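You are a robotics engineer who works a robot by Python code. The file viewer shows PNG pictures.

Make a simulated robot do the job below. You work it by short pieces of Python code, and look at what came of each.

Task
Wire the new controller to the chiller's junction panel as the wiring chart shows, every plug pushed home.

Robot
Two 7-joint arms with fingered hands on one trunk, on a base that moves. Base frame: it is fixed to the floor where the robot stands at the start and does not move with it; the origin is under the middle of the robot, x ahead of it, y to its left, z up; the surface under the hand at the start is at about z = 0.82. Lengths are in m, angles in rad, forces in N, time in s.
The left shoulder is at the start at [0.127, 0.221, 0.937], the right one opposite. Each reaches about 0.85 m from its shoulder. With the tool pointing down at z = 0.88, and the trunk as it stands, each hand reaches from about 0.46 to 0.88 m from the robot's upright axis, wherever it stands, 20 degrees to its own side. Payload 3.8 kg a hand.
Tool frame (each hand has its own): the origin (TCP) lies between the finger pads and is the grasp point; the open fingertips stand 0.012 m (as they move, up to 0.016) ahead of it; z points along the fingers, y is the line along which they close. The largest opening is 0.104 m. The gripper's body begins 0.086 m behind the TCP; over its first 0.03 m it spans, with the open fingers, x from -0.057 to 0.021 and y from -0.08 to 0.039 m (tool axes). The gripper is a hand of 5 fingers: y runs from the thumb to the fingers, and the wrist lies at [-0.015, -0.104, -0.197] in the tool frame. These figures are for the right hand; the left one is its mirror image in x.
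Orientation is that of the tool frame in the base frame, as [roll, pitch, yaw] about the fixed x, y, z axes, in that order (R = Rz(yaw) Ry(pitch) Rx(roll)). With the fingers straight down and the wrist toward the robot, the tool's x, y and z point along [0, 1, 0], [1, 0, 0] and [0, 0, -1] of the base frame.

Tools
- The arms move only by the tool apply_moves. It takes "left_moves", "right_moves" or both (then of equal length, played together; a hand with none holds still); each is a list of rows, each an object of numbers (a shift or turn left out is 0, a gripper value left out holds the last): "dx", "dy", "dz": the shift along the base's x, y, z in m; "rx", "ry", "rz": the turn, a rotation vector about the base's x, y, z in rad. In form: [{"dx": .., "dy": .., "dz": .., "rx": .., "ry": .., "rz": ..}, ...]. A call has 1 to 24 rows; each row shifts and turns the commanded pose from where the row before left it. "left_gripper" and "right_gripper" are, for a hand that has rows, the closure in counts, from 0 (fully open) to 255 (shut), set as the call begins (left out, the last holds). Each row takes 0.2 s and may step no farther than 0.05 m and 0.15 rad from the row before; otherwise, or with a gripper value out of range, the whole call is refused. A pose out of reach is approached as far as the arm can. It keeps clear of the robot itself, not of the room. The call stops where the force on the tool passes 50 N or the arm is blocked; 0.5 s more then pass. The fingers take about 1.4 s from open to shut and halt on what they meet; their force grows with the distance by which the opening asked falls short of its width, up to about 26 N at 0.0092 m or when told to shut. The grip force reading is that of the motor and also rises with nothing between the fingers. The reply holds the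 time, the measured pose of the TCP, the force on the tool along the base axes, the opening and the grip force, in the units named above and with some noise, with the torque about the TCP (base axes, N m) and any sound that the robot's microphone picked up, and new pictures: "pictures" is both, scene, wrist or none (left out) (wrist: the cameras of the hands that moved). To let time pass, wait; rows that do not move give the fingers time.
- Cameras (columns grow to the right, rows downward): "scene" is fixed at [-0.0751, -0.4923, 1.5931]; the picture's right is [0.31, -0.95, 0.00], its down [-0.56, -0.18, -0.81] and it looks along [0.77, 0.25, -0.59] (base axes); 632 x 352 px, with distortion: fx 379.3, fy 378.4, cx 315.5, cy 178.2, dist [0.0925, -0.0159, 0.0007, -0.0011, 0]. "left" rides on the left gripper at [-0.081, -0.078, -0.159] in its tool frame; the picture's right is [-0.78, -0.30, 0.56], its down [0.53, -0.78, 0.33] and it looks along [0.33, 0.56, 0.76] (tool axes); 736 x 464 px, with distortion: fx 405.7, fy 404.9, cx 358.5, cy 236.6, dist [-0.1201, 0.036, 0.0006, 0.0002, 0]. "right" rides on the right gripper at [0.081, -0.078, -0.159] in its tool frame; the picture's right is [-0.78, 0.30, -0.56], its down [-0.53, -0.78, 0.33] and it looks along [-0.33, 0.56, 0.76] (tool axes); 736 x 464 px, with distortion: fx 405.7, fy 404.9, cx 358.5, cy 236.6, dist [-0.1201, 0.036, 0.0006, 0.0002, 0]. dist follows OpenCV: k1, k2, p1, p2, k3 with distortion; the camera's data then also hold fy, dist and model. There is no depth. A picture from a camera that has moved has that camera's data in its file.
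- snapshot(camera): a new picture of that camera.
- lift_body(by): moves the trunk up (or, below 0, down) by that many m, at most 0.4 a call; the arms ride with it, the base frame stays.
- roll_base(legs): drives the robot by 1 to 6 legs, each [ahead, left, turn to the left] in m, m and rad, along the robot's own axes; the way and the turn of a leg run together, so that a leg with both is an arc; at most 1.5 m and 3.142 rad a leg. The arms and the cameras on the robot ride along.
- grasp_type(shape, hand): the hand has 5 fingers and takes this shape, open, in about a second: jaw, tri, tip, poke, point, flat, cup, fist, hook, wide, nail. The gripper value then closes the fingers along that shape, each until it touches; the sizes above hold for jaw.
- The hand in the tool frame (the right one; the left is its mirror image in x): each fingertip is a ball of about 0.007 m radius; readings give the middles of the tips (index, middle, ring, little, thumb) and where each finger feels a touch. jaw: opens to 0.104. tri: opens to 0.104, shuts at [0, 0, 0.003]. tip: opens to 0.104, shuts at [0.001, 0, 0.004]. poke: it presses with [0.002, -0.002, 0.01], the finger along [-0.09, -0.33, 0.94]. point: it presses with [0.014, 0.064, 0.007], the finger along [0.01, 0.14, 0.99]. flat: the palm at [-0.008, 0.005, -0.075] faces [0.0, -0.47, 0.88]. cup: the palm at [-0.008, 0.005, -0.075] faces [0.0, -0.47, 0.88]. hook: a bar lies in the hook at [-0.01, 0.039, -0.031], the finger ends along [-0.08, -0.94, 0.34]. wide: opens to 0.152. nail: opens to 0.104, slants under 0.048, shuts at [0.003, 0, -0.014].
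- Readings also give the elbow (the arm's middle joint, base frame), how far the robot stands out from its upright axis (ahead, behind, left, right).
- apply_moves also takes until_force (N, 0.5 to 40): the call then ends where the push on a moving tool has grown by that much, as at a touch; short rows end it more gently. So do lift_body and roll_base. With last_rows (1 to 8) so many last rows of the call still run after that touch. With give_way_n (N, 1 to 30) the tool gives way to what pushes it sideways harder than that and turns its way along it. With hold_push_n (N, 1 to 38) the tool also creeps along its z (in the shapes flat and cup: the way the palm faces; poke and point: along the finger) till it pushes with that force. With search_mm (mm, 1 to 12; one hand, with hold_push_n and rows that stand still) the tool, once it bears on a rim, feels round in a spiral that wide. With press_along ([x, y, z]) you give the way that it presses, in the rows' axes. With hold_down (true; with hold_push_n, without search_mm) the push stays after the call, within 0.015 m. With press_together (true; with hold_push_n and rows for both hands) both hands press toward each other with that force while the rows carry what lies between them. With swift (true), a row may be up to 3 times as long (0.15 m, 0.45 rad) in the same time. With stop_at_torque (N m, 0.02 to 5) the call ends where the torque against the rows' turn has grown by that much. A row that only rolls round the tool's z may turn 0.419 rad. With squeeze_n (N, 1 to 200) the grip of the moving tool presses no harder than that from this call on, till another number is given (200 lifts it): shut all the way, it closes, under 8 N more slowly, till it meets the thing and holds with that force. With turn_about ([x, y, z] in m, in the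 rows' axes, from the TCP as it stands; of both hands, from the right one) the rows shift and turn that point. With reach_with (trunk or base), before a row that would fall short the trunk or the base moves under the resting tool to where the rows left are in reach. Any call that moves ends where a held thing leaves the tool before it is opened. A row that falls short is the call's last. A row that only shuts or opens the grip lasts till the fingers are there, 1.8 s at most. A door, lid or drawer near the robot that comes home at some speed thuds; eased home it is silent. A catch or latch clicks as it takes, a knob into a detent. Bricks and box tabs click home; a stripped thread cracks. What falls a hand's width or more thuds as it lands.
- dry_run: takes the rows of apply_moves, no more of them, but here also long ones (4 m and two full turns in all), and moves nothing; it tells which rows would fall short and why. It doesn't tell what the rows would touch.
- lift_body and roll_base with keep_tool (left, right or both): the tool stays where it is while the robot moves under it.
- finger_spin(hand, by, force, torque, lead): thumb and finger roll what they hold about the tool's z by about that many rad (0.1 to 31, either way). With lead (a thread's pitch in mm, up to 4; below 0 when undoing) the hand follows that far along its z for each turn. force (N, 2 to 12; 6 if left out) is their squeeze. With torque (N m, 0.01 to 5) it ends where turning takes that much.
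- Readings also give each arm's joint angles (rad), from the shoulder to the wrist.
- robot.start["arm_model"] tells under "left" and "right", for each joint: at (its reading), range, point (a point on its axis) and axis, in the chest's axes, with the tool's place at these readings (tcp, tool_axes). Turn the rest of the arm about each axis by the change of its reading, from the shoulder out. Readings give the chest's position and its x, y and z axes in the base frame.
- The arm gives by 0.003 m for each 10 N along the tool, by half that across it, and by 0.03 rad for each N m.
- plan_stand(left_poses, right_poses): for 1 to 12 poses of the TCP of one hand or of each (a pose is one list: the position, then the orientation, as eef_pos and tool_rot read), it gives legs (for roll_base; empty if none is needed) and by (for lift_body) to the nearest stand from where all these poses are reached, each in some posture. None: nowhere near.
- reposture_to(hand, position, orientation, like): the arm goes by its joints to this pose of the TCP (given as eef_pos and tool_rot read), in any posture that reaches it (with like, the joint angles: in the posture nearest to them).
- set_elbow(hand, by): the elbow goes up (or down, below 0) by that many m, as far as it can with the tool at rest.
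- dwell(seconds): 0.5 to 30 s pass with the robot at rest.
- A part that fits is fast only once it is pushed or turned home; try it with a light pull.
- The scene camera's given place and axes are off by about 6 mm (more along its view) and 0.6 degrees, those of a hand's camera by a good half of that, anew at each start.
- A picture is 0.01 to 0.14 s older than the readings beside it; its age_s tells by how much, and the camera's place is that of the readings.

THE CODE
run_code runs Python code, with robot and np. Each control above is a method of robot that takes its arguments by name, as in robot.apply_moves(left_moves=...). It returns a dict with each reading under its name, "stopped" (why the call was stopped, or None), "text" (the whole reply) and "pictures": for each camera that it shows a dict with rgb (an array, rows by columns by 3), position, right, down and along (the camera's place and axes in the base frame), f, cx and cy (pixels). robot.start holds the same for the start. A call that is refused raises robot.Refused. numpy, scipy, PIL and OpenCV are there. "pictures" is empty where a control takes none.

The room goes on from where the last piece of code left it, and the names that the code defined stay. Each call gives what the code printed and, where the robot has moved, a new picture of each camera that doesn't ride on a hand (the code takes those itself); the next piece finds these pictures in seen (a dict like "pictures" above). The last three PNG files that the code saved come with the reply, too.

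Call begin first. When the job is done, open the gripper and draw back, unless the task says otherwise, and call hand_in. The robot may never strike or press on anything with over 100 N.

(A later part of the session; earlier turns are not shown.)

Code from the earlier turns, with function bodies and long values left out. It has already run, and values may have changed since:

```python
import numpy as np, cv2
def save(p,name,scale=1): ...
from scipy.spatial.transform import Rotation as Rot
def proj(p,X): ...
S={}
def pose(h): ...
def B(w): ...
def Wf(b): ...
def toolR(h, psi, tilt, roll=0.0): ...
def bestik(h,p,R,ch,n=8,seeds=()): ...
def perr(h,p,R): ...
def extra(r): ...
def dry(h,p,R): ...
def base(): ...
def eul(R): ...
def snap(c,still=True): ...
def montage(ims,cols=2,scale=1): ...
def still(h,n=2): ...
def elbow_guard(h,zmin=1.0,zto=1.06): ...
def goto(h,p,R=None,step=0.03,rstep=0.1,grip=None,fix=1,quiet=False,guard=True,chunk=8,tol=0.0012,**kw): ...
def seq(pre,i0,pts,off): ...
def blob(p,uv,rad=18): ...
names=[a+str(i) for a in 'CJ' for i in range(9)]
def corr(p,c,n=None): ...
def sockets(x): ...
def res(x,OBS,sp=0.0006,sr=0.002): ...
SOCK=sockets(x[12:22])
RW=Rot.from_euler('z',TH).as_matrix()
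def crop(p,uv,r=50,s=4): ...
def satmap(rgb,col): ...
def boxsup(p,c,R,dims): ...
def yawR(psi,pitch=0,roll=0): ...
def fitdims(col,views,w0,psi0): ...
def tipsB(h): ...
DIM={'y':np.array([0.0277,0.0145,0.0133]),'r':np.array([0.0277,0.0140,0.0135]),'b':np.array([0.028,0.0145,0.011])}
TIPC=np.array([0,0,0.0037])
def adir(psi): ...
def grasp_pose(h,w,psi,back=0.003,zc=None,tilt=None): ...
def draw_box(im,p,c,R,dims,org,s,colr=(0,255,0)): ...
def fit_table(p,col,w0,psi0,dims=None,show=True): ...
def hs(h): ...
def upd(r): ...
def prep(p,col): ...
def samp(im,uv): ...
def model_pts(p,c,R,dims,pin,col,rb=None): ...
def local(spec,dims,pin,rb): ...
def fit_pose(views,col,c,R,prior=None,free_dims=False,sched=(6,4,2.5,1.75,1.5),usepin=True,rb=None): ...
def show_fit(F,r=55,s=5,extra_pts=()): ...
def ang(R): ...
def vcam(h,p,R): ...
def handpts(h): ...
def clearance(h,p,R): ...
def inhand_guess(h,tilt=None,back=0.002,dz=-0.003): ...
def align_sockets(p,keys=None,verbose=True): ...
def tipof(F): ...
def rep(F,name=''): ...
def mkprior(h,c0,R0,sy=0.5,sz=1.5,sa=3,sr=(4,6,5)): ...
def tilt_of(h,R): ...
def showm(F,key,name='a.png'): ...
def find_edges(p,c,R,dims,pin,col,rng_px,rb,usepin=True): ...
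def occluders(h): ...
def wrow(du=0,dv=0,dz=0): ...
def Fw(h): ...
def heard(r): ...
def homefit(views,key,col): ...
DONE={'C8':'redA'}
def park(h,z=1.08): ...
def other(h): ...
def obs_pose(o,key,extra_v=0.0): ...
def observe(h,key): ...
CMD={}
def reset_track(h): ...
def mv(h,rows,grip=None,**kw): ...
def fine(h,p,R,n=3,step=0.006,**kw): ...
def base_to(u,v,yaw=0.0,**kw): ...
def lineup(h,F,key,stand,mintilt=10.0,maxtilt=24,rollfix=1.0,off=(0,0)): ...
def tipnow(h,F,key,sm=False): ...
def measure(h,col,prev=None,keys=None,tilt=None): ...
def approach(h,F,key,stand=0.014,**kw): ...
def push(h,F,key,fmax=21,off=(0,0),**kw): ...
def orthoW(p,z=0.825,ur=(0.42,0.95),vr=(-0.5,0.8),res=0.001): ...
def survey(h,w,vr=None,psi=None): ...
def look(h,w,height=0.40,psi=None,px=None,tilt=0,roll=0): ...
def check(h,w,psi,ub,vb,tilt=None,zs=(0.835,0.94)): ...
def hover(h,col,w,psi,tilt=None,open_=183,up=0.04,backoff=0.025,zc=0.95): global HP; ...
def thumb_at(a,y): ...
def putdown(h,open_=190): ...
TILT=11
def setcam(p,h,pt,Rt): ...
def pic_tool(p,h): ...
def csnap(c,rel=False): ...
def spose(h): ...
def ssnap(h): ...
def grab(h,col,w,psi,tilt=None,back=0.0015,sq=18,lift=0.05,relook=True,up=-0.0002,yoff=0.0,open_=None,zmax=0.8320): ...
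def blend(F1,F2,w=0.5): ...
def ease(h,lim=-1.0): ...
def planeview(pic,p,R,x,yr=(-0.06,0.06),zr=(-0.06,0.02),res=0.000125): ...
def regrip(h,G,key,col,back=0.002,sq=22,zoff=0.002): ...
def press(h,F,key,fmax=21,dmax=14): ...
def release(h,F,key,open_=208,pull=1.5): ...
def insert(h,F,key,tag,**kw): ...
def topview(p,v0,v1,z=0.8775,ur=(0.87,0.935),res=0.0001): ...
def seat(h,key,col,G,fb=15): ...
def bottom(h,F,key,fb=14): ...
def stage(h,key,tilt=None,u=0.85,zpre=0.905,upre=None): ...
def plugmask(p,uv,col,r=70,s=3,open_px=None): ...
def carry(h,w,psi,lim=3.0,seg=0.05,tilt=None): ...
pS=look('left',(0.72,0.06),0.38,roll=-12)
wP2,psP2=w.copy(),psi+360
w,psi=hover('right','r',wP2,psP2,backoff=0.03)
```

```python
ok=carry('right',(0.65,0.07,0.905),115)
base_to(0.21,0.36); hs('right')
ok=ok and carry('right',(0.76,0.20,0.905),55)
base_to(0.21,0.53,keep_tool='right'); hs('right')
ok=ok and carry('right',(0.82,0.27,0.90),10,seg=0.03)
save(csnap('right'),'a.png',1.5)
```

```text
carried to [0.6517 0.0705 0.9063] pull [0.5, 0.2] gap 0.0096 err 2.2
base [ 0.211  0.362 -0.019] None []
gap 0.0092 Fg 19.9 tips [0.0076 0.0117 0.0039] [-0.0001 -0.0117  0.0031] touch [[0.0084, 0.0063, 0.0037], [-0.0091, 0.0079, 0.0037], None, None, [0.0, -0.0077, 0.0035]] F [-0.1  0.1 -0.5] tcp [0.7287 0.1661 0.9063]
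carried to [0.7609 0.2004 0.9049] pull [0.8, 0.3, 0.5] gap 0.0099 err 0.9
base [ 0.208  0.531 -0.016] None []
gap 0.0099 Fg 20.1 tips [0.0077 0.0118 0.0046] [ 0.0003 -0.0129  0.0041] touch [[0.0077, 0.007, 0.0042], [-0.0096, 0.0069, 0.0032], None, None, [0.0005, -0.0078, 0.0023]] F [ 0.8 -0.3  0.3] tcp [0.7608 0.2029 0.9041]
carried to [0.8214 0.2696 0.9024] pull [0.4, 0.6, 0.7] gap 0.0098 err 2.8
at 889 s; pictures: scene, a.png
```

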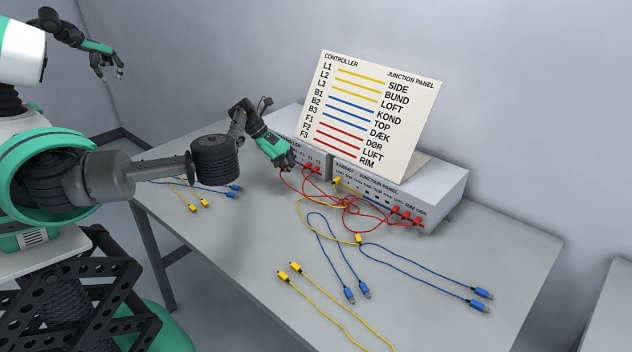

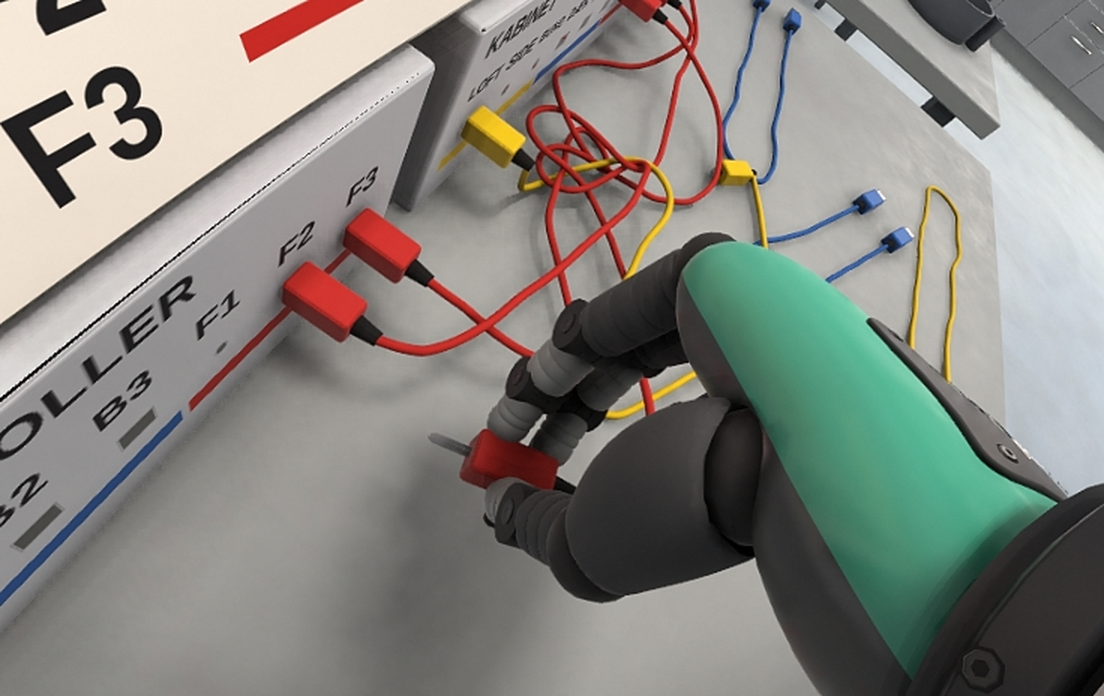

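```python
ROLL=0.0
def lineup(h,F,key,stand,mintilt=10.0,maxtilt=24,rollfix=1.0,off=(0,0)):
    p,R=spose(h); Rp=R@F['Rt']; e=np.radians(ang(Rp)); t=tilt_of(h,R); r0=np.radians(ROLL)
    want=np.clip(t+np.degrees(e[1]),mintilt,maxtilt); resid=e[1]-np.radians(want-t)
    roll=(e[0]-r0+np.pi/4)%(np.pi/2)-np.pi/4 if F['col']!='b' else (e[0]-r0+np.pi/2)%np.pi-np.pi/2
    Rt=RW@Rot.from_euler('xyz',[e[0]-roll*rollfix,resid,0]).as_matrix(); D=Rt@Rp.T
    tip=p+R@(F['ct']+F['Rt'][:,0]*(F['dims'][0]/2+F['pin'][0])); tgt=SOCK[key]+B([-stand,off[0],off[1]])
    return tgt+D@(p-tip),D@R,D
def observe(h,key):
    o=other(h); p,R=obs_pose(o,key,0.003*abs(ROLL)); s=1 if o=='left' else -1
    goto(o,p+B([-0.06,s*0.06,0.03]),R,quiet=True,fix=0,step=0.04,rstep=0.13); goto(o,p,R,fix=0,quiet=True); still(o)
def stage(h,key,tilt=None,u=0.85,zpre=0.905,upre=None):
    v=Wf(SOCK[key])[1]; R=toolR(h,0,TILT if tilt is None else tilt,ROLL)
    r=goto(h,B([u-0.015 if upre is None else upre,v,zpre]),R,step=0.02,rstep=0.08,quiet=True,fix=0)
    observe(h,key); reset_track(h)
    fine(h,B([u,v,0.877]),R,n=4,step=0.009); hs(h); print('  q',np.round(S[h+'_joint angles'],2),'elbow',Wf(S[h+'_elbow']))
ROLL=-14
stage('right','C6',zpre=0.895); F=measure('right','r'); showm(F,'C6'); save(montage(F['views']),'b.png')
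```

```text
left at [0.8221 0.6317 1.02  ] err mm [0.1 3.  1.8] rot [-0.001 -0.     0.   ] F [-1.1, 0.1, 0.0] q [ 1.43  0.94 -1.26  1.46  2.65 -0.75 -1.36] elb [0.46 0.97 1.09] []
gap 0.0092 Fg 20.0 tips [0.0077 0.0118 0.0046] [ 0.0006 -0.0128  0.0031] touch [[0.0088, 0.0062, 0.0047], [-0.0092, 0.0071, 0.0027], None, None, [0.0002, -0.0077, 0.0021]] F [ 0.5  0.9 -0.8] tcp [0.8483 0.2837 0.8779]
  q [ 1.69  0.32 -1.82  1.1   0.89 -1.82  2.36] elbow [0.5438 0.2361 1.1151]
align ['C0', 'C1', 'C2', 'C3', 'C4', 'C5', 'C6'] before [-0.31 -0.82] shift [ 0.08 -0.61  0.38] [-0.4 -0.1 -0.1] rms 0.15
 c [0.8508 0.2828 0.8704] rpy [-11.4  -0.9   2.8] tip [0.8786 0.2841 0.8709] n 112 95 med 0.45 sd [0.12 0.2  0.25 1.65 0.89 0.58]
  in tool [ 0.4 -0.5  7. ] tilt 11.3 nres 6
at 898 s; pictures: scene, a.png, b.png
```

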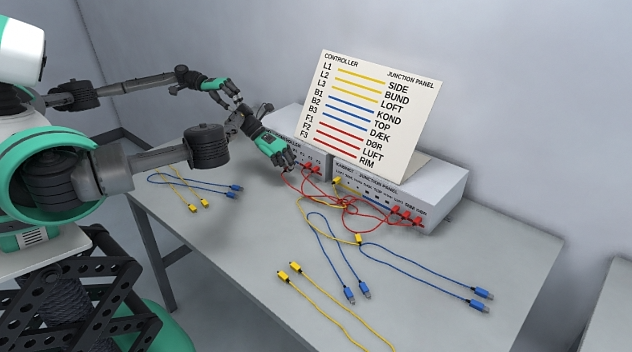

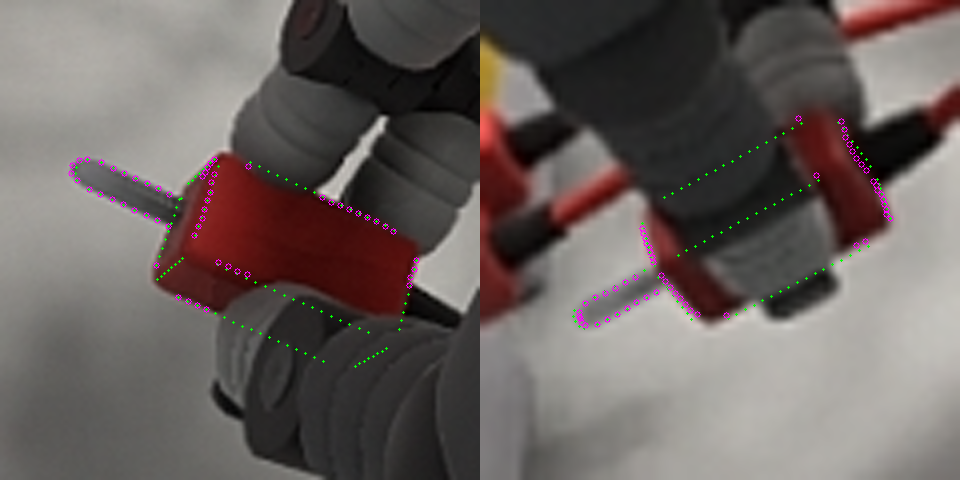

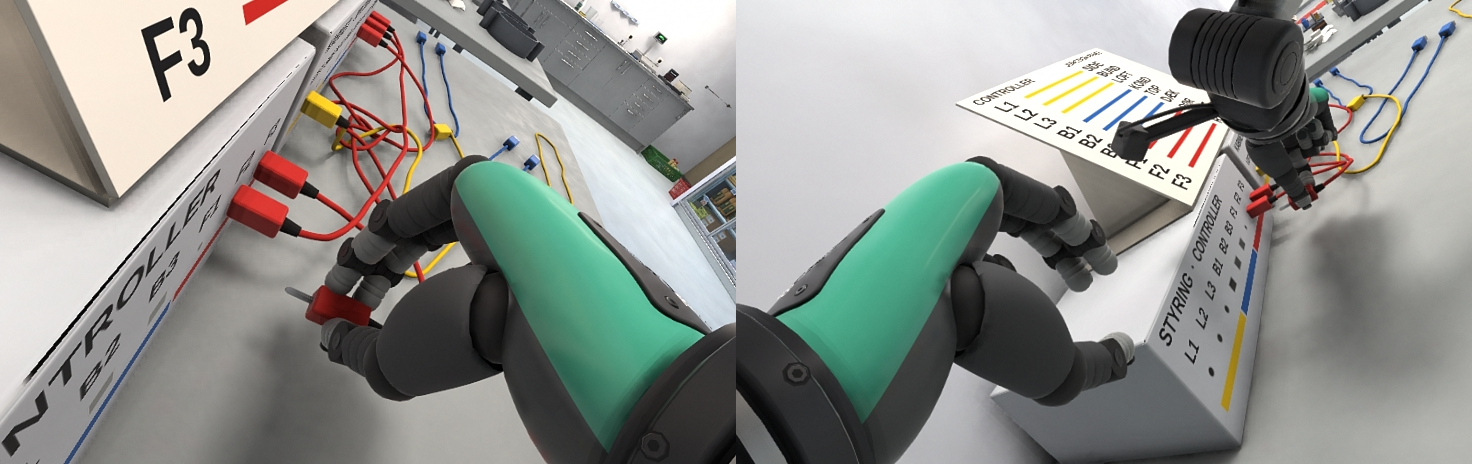

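```python
F,st=insert('right',F,'C6','redC',rollfix=0.3)
```

```text
align ['C0', 'C1', 'C2', 'C3', 'C4', 'C5', 'C6'] before [-0.87 -0.95] shift [ 0.43 -0.85  0.58] [-0.5 -0.3  0.2] rms 0.24
 c [0.8761 0.284  0.8706] rpy [-11.8   2.8   2.6] tip [0.9039 0.2852 0.8693] n 85 73 med 0.49 sd [0.15 0.18 0.24 1.85 1.25 0.72]
  in tool [ 0.2 -0.7  7. ] tilt 9.7 nres 11
  tip-socket mm [-17.2   0.9  -1.6]
  tip change in tool [-0.6 -1.7  0.8]
  cmd 1 [-0.1  1.  -0.1] [ 0.1 -0.3 -0.3]  
  cmd 3 [ 2.2  2.  -1.9] [-1.  -0.7  1.1]  
  cmd 5 [ 4.1  0.7 -1. ] [-3.1 -0.7  0.5]  
  cmd 7 [ 5.8  1.  -0.9] [-3.1 -0.4  0. ]  
  cmd 9 [6.7 0.6 0.7] [-3.1 -0.3 -0.2]  
  cmd 11 [ 8.8  0.5 -0. ] [-5.4  0.1 -0.1]  
  cmd 13 [ 8.5  0.6 -0.9] [-6.   0.3  0.9]  
  cmd 15 [10.   0.5  1.7] [-6.4  0.1  0.1]  
  cmd 17 [10.   0.1  1.2] [-6.4  0.6 -0.6]  
  cmd 19 [10.  -0.   1.2] [-5.6  0.5 -0.9]  
  cmd 21 [10.  -0.   1.2] [-7.   0.8 -0.7]  
  cmd 23 [10.  -0.   1.3] [-8.1  1.7 -1.4]  
  cmd 25 [10.3 -0.2  1.2] [-7.5  0.7 -0. ]  
  cmd 27 [10.3 -0.2  1.2] [-6.4  2.8 -0.8]  
  cmd 29 [11.1  0.   0.7] [-6.1  1.7 -1.1]  
nosnap
at 921 s; pictures: scene, a.png
```

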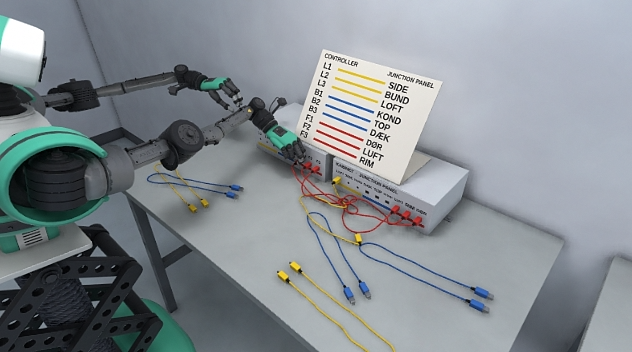

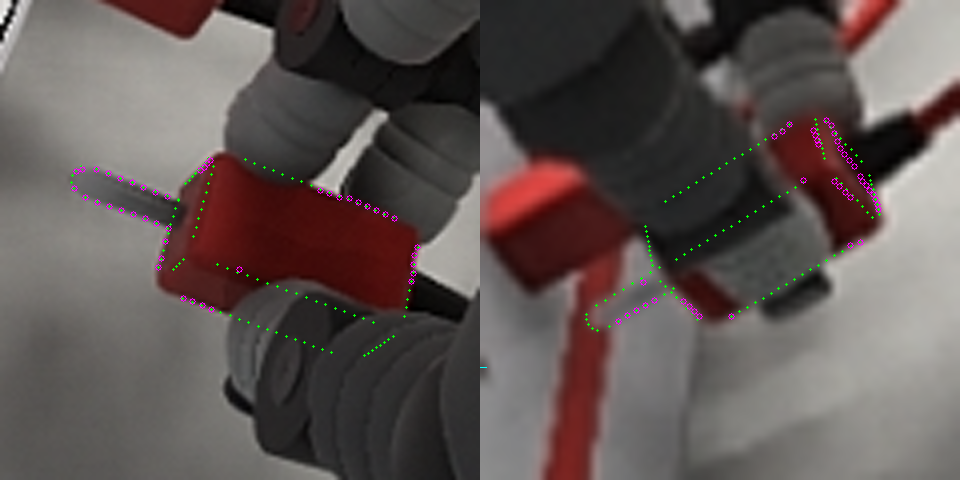

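```python
r=still('right'); print(r['text']); print(Wf(CMD['right'][0]),Wf(pose('right')[0]))
a=csnap('right'); b=csnap('left'); save(montage([crop(a,(330,300),80,4),crop(b,proj(b,SOCK['C6'])[0]+[10,-10],40,8)]),'a.png')
```

```text
clock: 924.1
left_eef_pos: [1.0352, 0.1901, 0.9924]
left_tool_rot: [2.394, -0.059, -0.057]
left_contact_force: [-0.2, 0.6, 0.3]
left_mean force: [-0.06, -0.02, 0.03]
left_torque: [-0.01, -0.01, 0.01]
left_finger_gap: 0.0295
left_finger_force: 0.0
left_shape: tri
left_fingertips: [[-0.0088, 0.0223, 0.0042], [0.0083, 0.0218, 0.0048], [0.0251, -0.0075, -0.056], [0.036, -0.0077, -0.0626], [0.0001, -0.0234, 0.0032]]
left_joint angles: [1.354, 0.613, -1.1, 1.119, 2.433, -0.819, -1.346]
left_elbow: [0.8156, 0.6218, 1.0507]
right_eef_pos: [0.9428, -0.0856, 0.878]
right_tool_rot: [2.864, -0.2, -0.417]
right_contact_force: [-3.7, 2.8, -1.2]
right_mean force: [-3.77, 3.54, -1.19]
right_torque: [0.05, 0.04, 0.07]
right_finger_gap: 0.0093
right_finger_force: 20.0
right_shape: tri
right_fingertips: [[0.009, 0.0102, 0.0034], [-0.0106, 0.0113, 0.0028], [-0.0253, -0.0031, -0.066], [-0.0371, -0.006, -0.0704], [-0.0018, -0.0122, 0.0038]]
right_touch: [[0.0096, 0.0052, 0.0027], [-0.0111, 0.0076, 0.0034], -, -, [-0.0003, -0.0089, 0.0034]]
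right_joint angles: [1.468, -0.127, -0.845, 0.271, -0.143, -1.672, 1.979]
right_elbow: [0.6393, 0.1219, 1.0755]
right joints allow a turn about the tool's z of: [0.0, -3.142]
trunk travel left (down, up): [-0.213, 0.244]
robot x, y, heading: [0.3971, 0.4096, -0.413]
stands out: [0.718, 0.369, 0.443, 0.357]
chest position: [0.4112, 0.4028, 1.1385]
chest axes: [[0.9027, -0.4006, -0.1572], [0.4056, 0.9141, -0.0002], [0.1438, -0.0636, 0.9876]]
[0.9059 0.286  0.8787] [0.9027 0.2852 0.878 ]
at 924 s; pictures: scene, a.png
```

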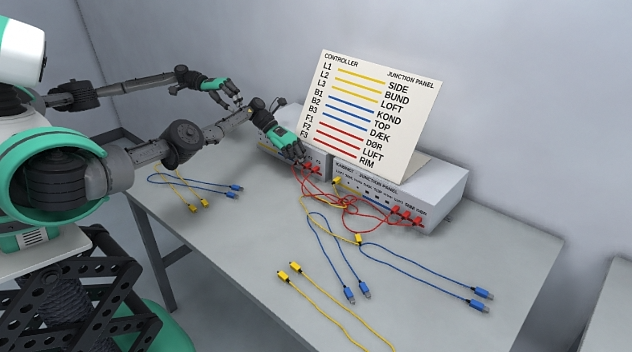

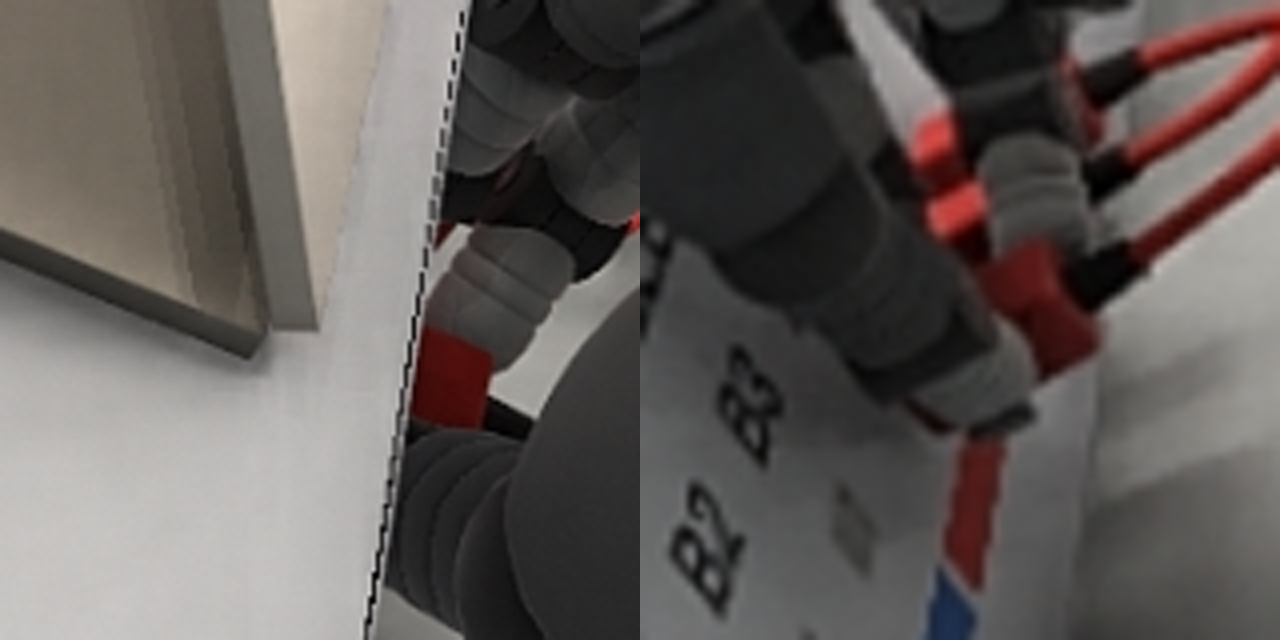

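```python
ease('right',-0.8)
mv('right',[{}],208); still('right'); hs('right')
r=mv('right',[wrow(-0.002,0.0015,0.007)]*4,until_force=5); print(r['stopped'])
mv('right',[wrow(-0.015,0,0.003)]*4)
park('left')
base_to(0.24,0.55)
observe('right','C6'); reset_track('right')
fine('right',B([0.865,0.29,0.905]),toolR('right',0,TILT,ROLL),n=3); still('right')
def partial(h,key,col,roll=0):
    a=ssnap(h); b=align_sockets(csnap(other(h)),[k for k in names if k not in DONE and k!=key])
    c0=SOCK[key]+B([-DIM[col][0]/2-0.004,0,0]); R0=yawR(0,0,np.radians(roll))
    G=fit_pose([a,b],col,c0,R0,mkprior(None,c0,R0,1.5,1.5,5,(8,3,3)),sched=(7,5,4,2.5,2,1.5),usepin=False); rep(G); showm(G,key); return G
G=partial('right','C6','r',-12); print(S['right_joint angles'])
```

```text
eased [ 0.1  2.  -2.2] 
gap 0.0179 Fg 0.0 tips [0.0083 0.0165 0.0044] [ 0.0009 -0.0169  0.0031] touch None F [ 0.1 -0.1  0.1] tcp [0.9015 0.2832 0.8796]
None
base [ 0.241  0.546 -0.018] None []
align ['C0', 'C1', 'C2', 'C3', 'C4', 'C5'] before [-0.28 -1.65] shift [ 0.09 -1.06  0.78] [-0.4 -0.2 -0.8] rms 0.23
 c [0.9036 0.2834 0.8708] rpy [-11.   -0.1   1.8] tip [0.9314 0.2842 0.8708] n 140 121 med 0.38 sd [0.11 0.17 0.25 0.73 1.18 0.67]
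[0.958, 0.0, -0.365, 1.271, -0.714, -1.97, 1.536]
at 946 s; pictures: scene, a.png
```

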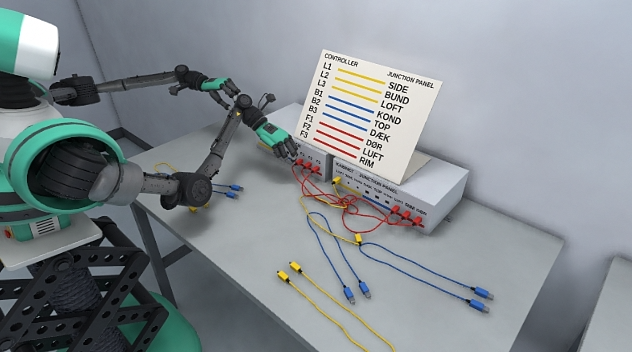

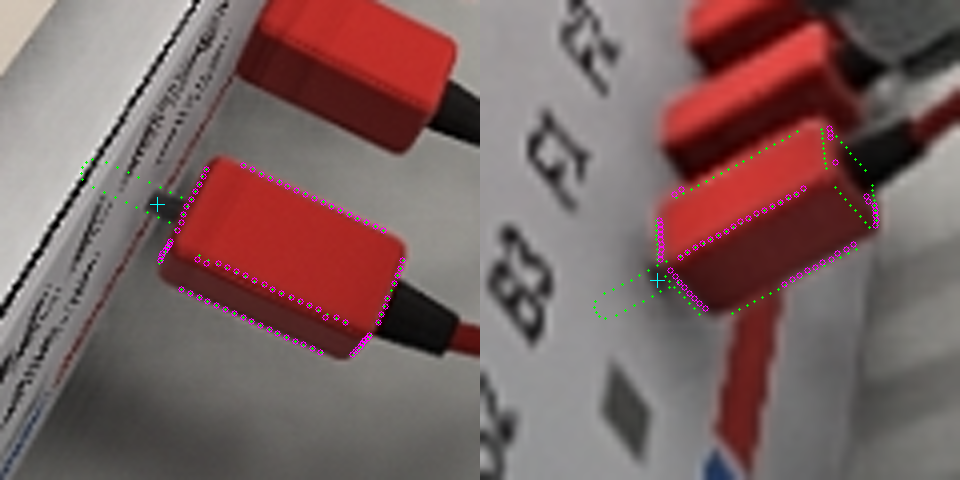

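```python
print(S['right_elbow']); upd(robot.set_elbow(hand='right',by=0.12)); print(S['right_elbow'],S['right_joint angles']); reset_track('right')
def regrip(h,G,key,col,back=0.002,sq=22,zoff=0.002,side='thumb'):
    R=toolR(h,0,TILT,ROLL); ft=np.array(S[h+'_fingertips'])
    yoff={'thumb':-0.0168-ft[4][1],'fingers':0.0158-(ft[0][1]+ft[1][1])/2,'mid':-(ft[4][1]+(ft[0][1]+ft[1][1])/2)/2}[side]
    up=B(Rot.from_euler('x',ROLL,degrees=True).apply([0,0,1]))
    pg=G['c']+B([-back,0,0])+up*zoff-R@TIPC+R[:,1]*yoff
    fine(h,pg+up*0.02,R,n=3); r=fine(h,pg,R,n=3,step=0.003,until_force=3); hs(h)
    if r['stopped']: return None
    yb=R[:,1]*(-yoff-0.0005); mv(h,[dict(dx=yb[0],dy=yb[1],dz=yb[2])]); mv(h,[{}],255,squeeze_n=sq); still(h,3); hs(h)
    p,R=spose(h); F=dict(G); F['ct']=R.T@(G['c']-p); F['Rt']=R.T@G['R']; return F
ROLL=-12
F=regrip('right',G,'C6','r',side='fingers',zoff=0.0025)
if F is not None:
    st=press('right',F,'C6',dmax=16); print(st,S['right_joint angles'])
    if st=='home': G=release('right',F,'C6'); DONE['C6']='redC'
```

```text
[0.6087, 0.106, 0.9469]
[0.6089, 0.0904, 0.9569] [0.983, 0.061, -0.452, 1.267, -0.604, -2.005, 1.592]
gap 0.0179 Fg 0.0 tips [0.0083 0.0165 0.0044] [ 0.0009 -0.0169  0.0031] touch None F [ 0.3 -0.1  0.3] tcp [0.9012 0.2852 0.8766]
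gap 0.0086 Fg 22.1 tips [0.0093 0.0121 0.0034] [ 0.0003 -0.0118  0.0035] touch [[0.0111, 0.0086, 0.0039], [-0.0078, 0.0078, 0.0045], None, None, [0.0002, -0.0069, 0.0028]] F [-1.3 -0.2  0. ] tcp [0.8996 0.2853 0.8755]
  cmd 2 [ 9.3 -0.3 -0.6] [-6.2 -0.4 -0.3]   thumb x 0.0003
  cmd 4 [10.9 -0.5 -0.7] [-9.6  0.4  0.1]   thumb x -0.001
  cmd 6 [11.4 -0.5 -0.8] [-12.9   0.2   1.3]   thumb x -0.001
  cmd 8 [14.2 -0.7 -1.2] [-10.1  -0.2   0.4] snap  thumb x -0.001
  cmd 9 [14.7 -1.  -1.3] [-11.4   1.    0.4]   thumb x -0.001
home [1.105, -0.007, -0.403, 0.93, -0.576, -1.824, 1.689]
  bottom [15.3 -0.2 -0.6] [-16.    1.5   0.3] 3
  pull [3.  1.8 0.2] [14.6 -0.8 -0.4] 
gap 0.0181 Fg 0.0 tips [0.0088 0.0162 0.0036] [ 0.0001 -0.017   0.003 ] touch None F [ 0.3  0.  -0. ] tcp [0.9053 0.2848 0.875 ]
 
C6 c [0.9085 0.2843 0.8708] rpy [-9.4 -2.3  2.4] tip [0.9363 0.2854 0.872 ] n 126 109 med 0.44 sd [0.11 0.14 0.23 0.74 1.14 0.62]
  offset from home mm [ 1.33 -0.04 -0.03]
at 975 s; pictures: scene, b.png
```

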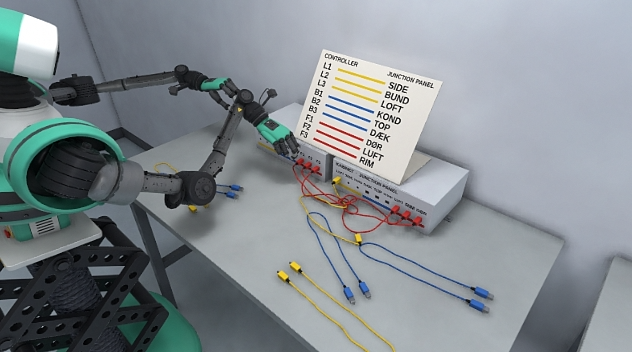

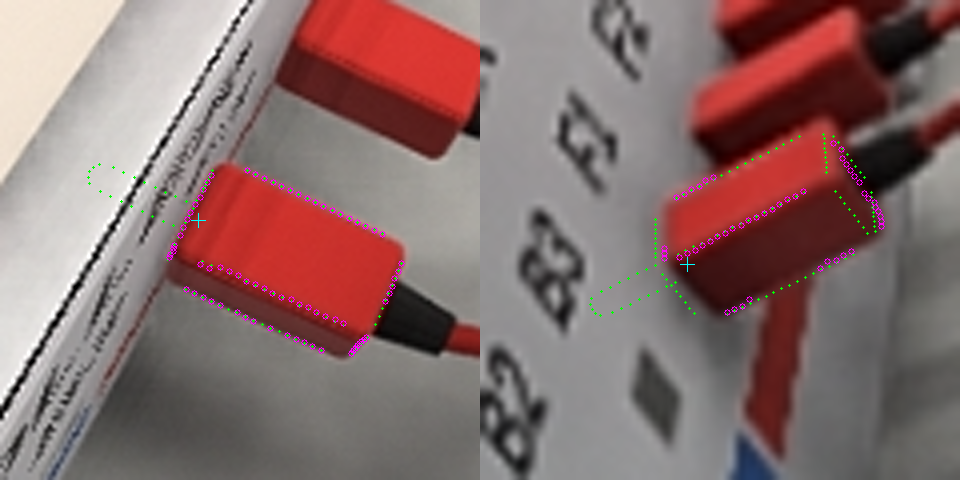

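```python
ROLL=0
goto('right',B([0.84,0.27,0.97]),toolR('right',25,TILT,0),fix=0); park('left')
goto('right',B([0.74,0.20,1.0]),toolR('right',50,TILT,0),fix=0)
base_to(0.21,0.20)
w,psi=hover('right','y',np.array([0.78,-0.06,0.8277]),35,backoff=0.03,up=0.05)
```

```text
  elbow low 0.957 -> 0.9567 []
  elbow low 0.942 -> 0.9559 []
right at [0.8398 0.2698 0.9703] err mm [ 0.2  0.2 -0.3] rot [-0.003 -0.003  0.001] F [0.6, -0.5, 0.3] q [ 0.93 -0.38  0.24  1.68 -0.92 -1.71  0.67] elb [0.51 0.42 0.96] []
  elbow low 0.951 -> 0.951 []
  elbow low 0.91 -> 0.9553 []
right at [0.7389 0.1981 1.    ] err mm [1.1 1.9 0. ] rot [-0.004 -0.002 -0.001] F [0.1, 1.8, -0.5] q [ 0.96 -0.4   0.54  2.12 -0.68 -1.84 -0.15] elb [0.5  0.43 0.96] []
base [ 0.208  0.204 -0.019] None []
  elbow low 0.959 -> 0.9561 []
right at [ 0.7531 -0.0776  0.8805] err mm [ 0.1 -1.2  2.1] rot [-0.001  0.002  0.002] F [-0.1, 0.1, -0.7] q [ 1.12  0.97 -1.04  1.96  0.6  -1.67  1.81] elb [ 0.42 -0.25  1.04] []
plug y [ 0.7762 -0.0634  0.8277] psi 48.9 rms 1.07
at 994 s; pictures: scene, a.png
```

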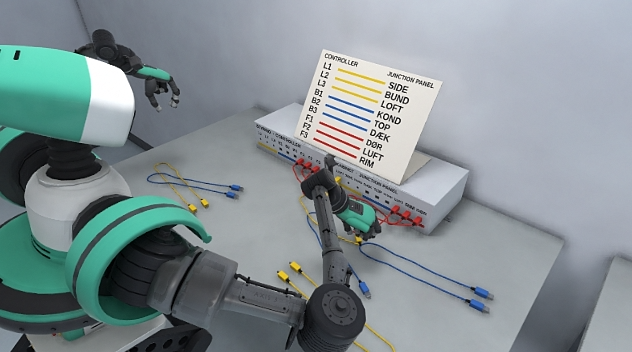

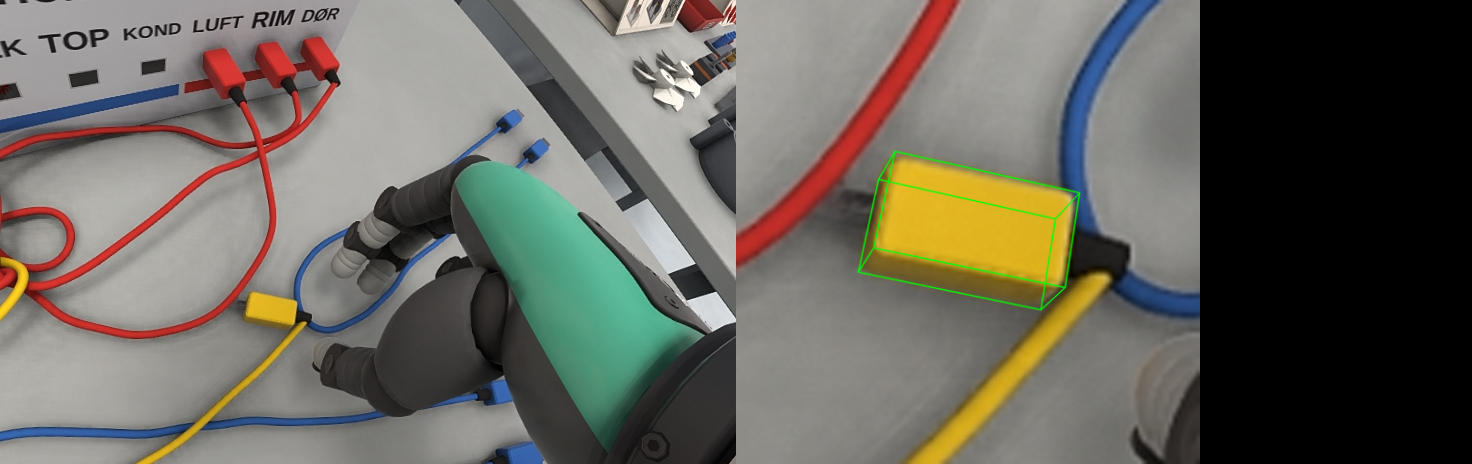

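```python
ok=grab('right','y',w,psi,open_=195,sq=16,lift=0.015,zmax=0.836,back=0.0,relook=False,up=0.0005); save(csnap('right'),'b.png',1.5)
```

```text
touchdown True tips z [0.8318 0.8284 0.8305] [None, [-0.0135, 0.017, 0.013], None, None, None]
 
gap 0.0049 Fg 15.9 tips [0.0092 0.0092 0.0054] [ 0.0003 -0.0135  0.0031] touch [[0.0082, 0.0049, 0.005], [-0.0089, 0.0059, 0.005], None, None, [0.0004, -0.009, 0.0036]] F [ 0.1  0.2 -0.2] tcp [ 0.7753 -0.0615  0.8501]
at 1002 s; pictures: scene, a.png, b.png
```

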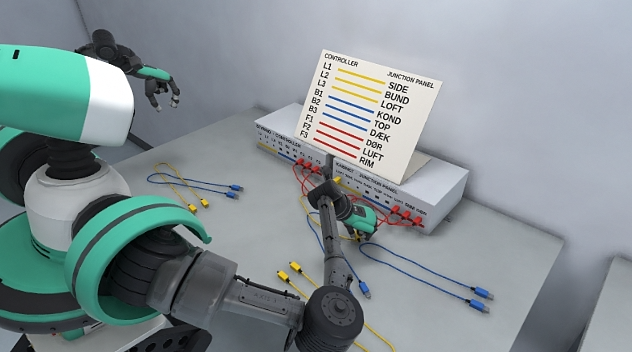

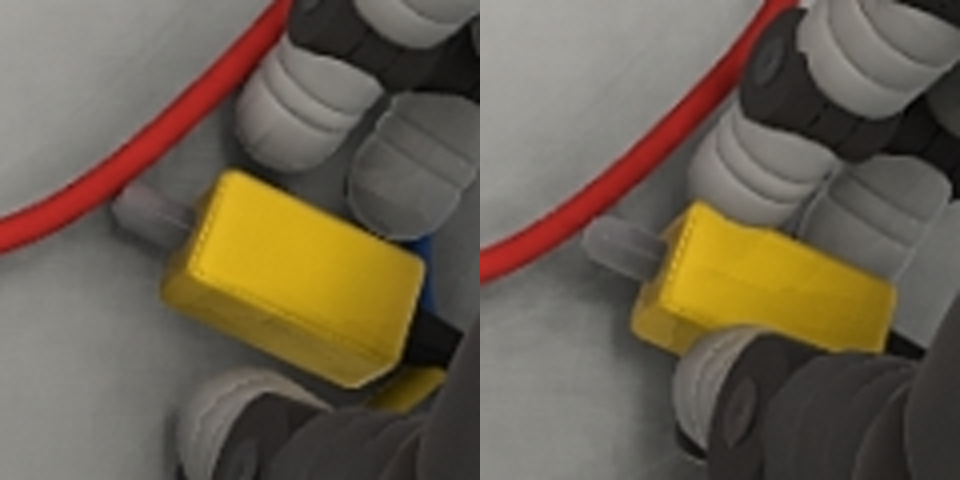

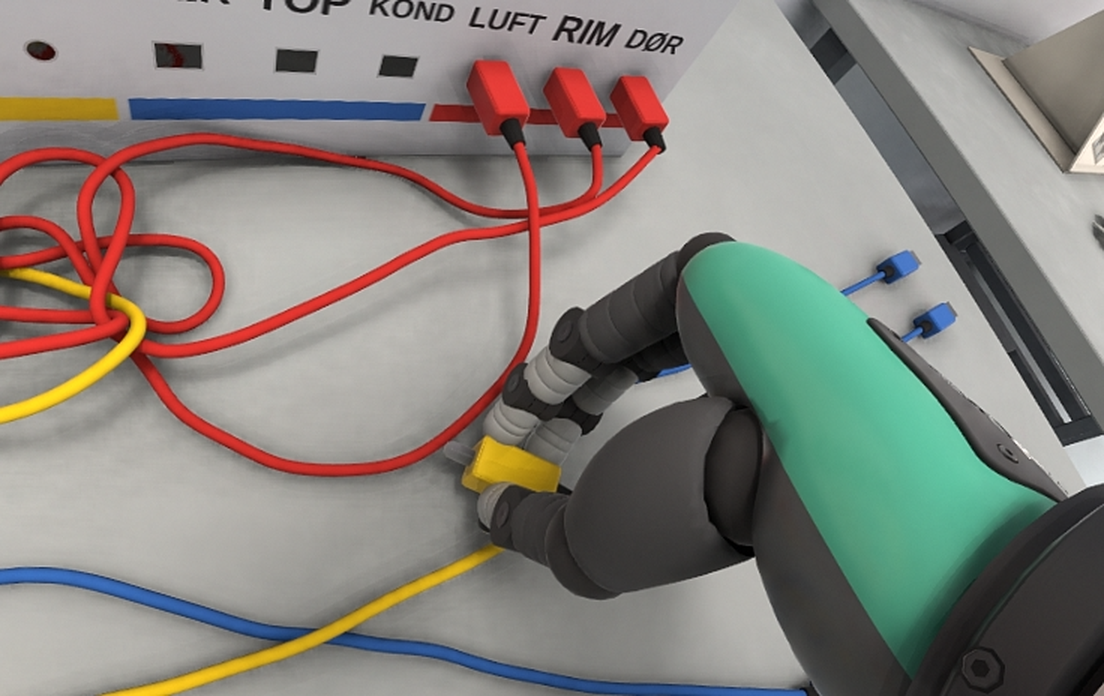

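```python
ok=carry('right',(0.74,-0.06,0.90),45) and carry('right',(0.66,0.0,0.93),30)
base_to(0.21,0.42); hs('right')
ok=ok and carry('right',(0.76,0.22,0.93),25)
base_to(0.21,0.56); hs('right')
print(Wf(pose('right')[0]),S['right_joint angles'])
pl=look('left',(0.76,0.25),0.42,psi=-120,px=(600,160)) if 0 else None
save(csnap('right'),'a.png',1.5)
```

```text
carried to [ 0.7397 -0.0607  0.8995] pull [0.3, 0.5] gap 0.0049 err 0.9
carried to [ 0.66   -0.0014  0.9289] pull [0.3, 0.5, 0.3] gap 0.0049 err 1.8
base [ 0.215  0.421 -0.022] None []
gap 0.0043 Fg 16.2 tips [0.0096 0.0088 0.0046] [ 0.0013 -0.0144  0.0036] touch [[0.0099, 0.005, 0.0052], [-0.0075, 0.0058, 0.0055], None, None, [0.0012, -0.0103, 0.004]] F [-0.4  0.4  0.1] tcp [0.6632 0.2194 0.9298]
carried to [0.7597 0.2194 0.9291] pull [0.5, 0.3] gap 0.0043 err 1.1
base [ 0.205  0.561 -0.02 ] None []
gap 0.0043 Fg 15.6 tips [0.0096 0.0088 0.0046] [ 0.0013 -0.0144  0.0036] touch [[0.0098, 0.0048, 0.0054], [-0.0078, 0.005, 0.0049], None, None, [0.001, -0.0094, 0.0044]] F [-0.2  0.7 -0.3] tcp [0.7534 0.3613 0.9281]
[0.7534 0.3613 0.9281] [1.52, 0.742, -1.372, 1.869, 0.798, -1.892, 2.143]
at 1017 s; pictures: scene, a.png
```

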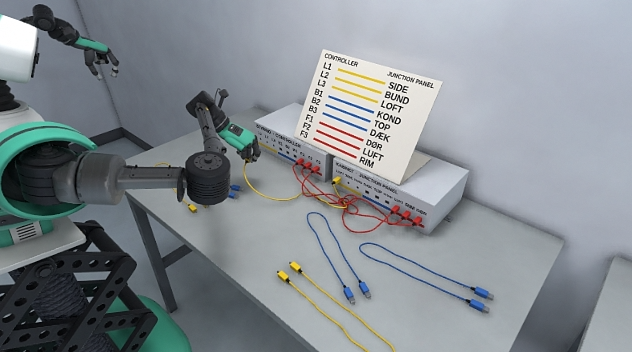

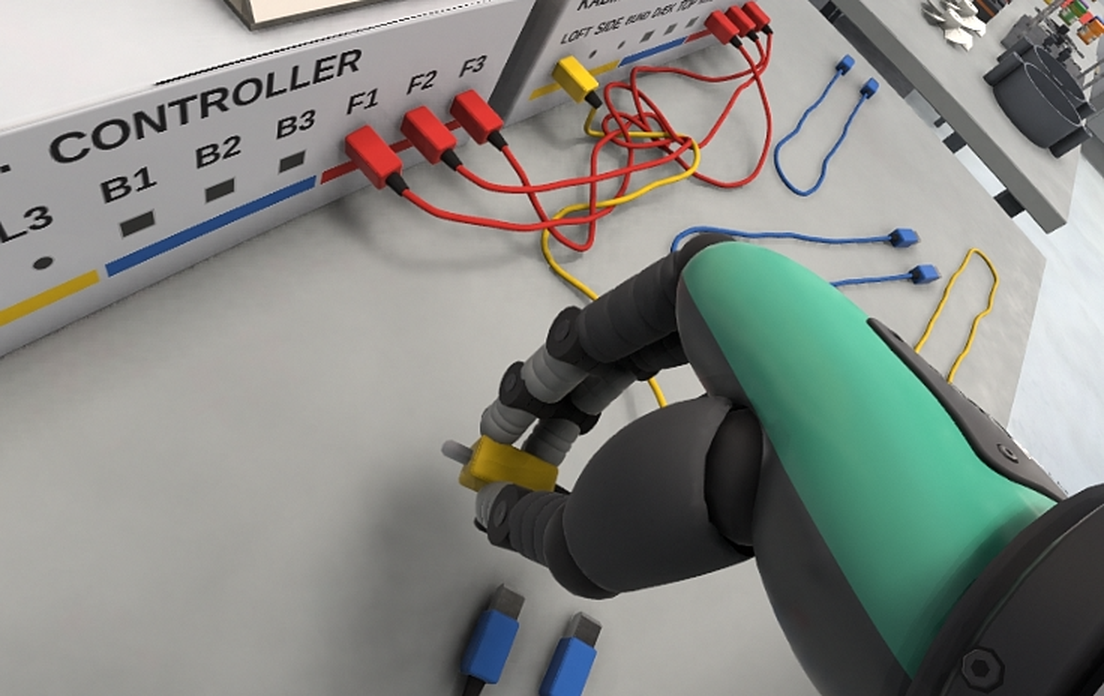

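```python
ok=carry('right',(0.80,0.40,0.90),10)
base_to(0.215,0.63); hs('right')
ok=ok and carry('right',(0.835,0.475,0.86),0)
if ok:
    putdown('right',185); mv('right',[wrow(-0.015,0,0.01)]*3); still('right'); p=csnap('right'); save(p,'a.png',1.5)
    wY2,psY2,_=fit_table(p,'y',(0.838,0.475),0)
```

```text
carried to [0.801  0.3981 0.9019] pull [0.6, 0.4] gap 0.0043 err 2.9
base [ 0.215  0.626 -0.02 ] None []
gap 0.0043 Fg 15.9 tips [0.0096 0.0088 0.0046] [ 0.0013 -0.0144  0.0036] touch [[0.0104, 0.0049, 0.0036], [-0.0087, 0.006, 0.0058], None, None, [0.0005, -0.0096, 0.0042]] F [ 0.1  0.8 -0.3] tcp [0.8117 0.4688 0.9004]
carried to [0.8342 0.4756 0.8603] pull [0.6] gap 0.0044 err 1.0
plug y [0.8324 0.4763 0.8277] psi 42.4 rms 0.45
at 1032 s; pictures: scene, a.png
```

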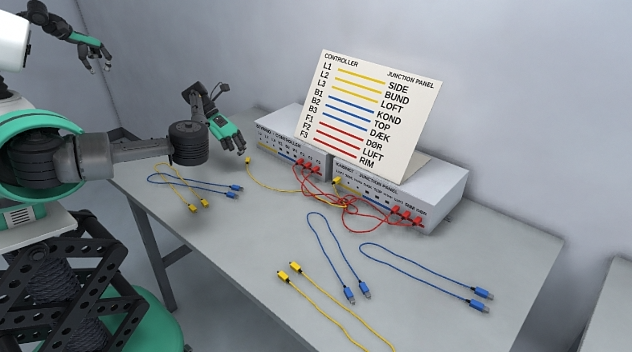

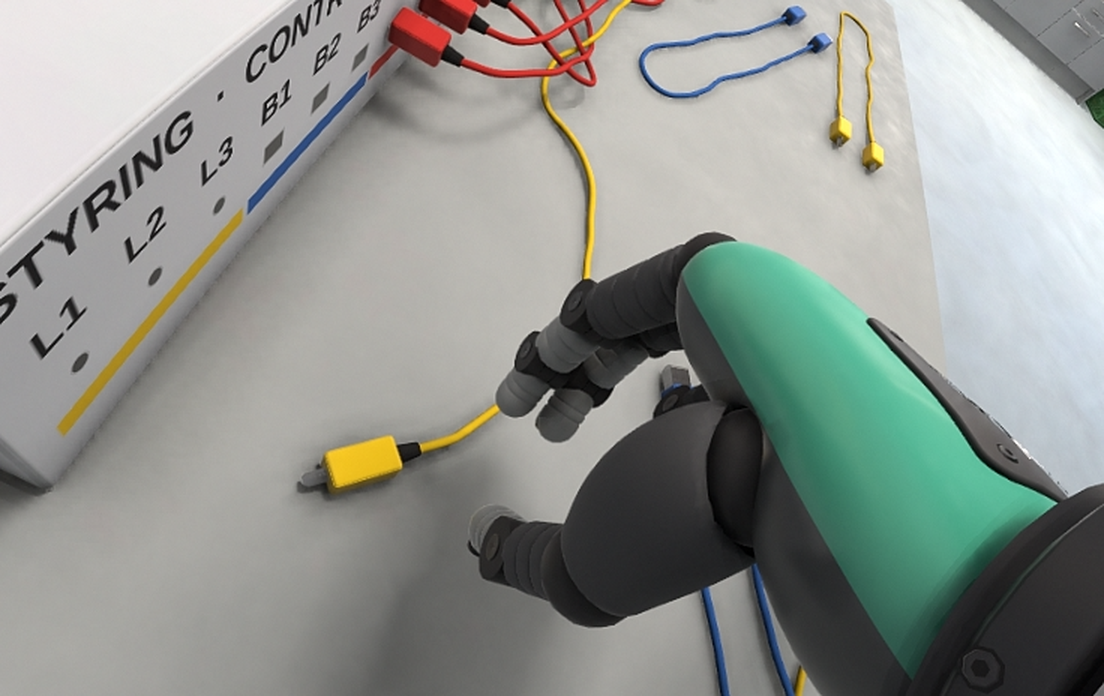

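```python
park('right',1.1); base_to(0.15,0.42)
pS=look('left',(0.60,0.53),0.33,roll=-15); save(orthoW(pS,ur=(0.44,0.80),vr=(0.3,0.8),res=0.0004),'b.png'); save(pS,'a.png',1.5)
```

```text
base [ 0.146  0.428 -0.024] None []
at 1041 s; pictures: scene, b.png, a.png
```

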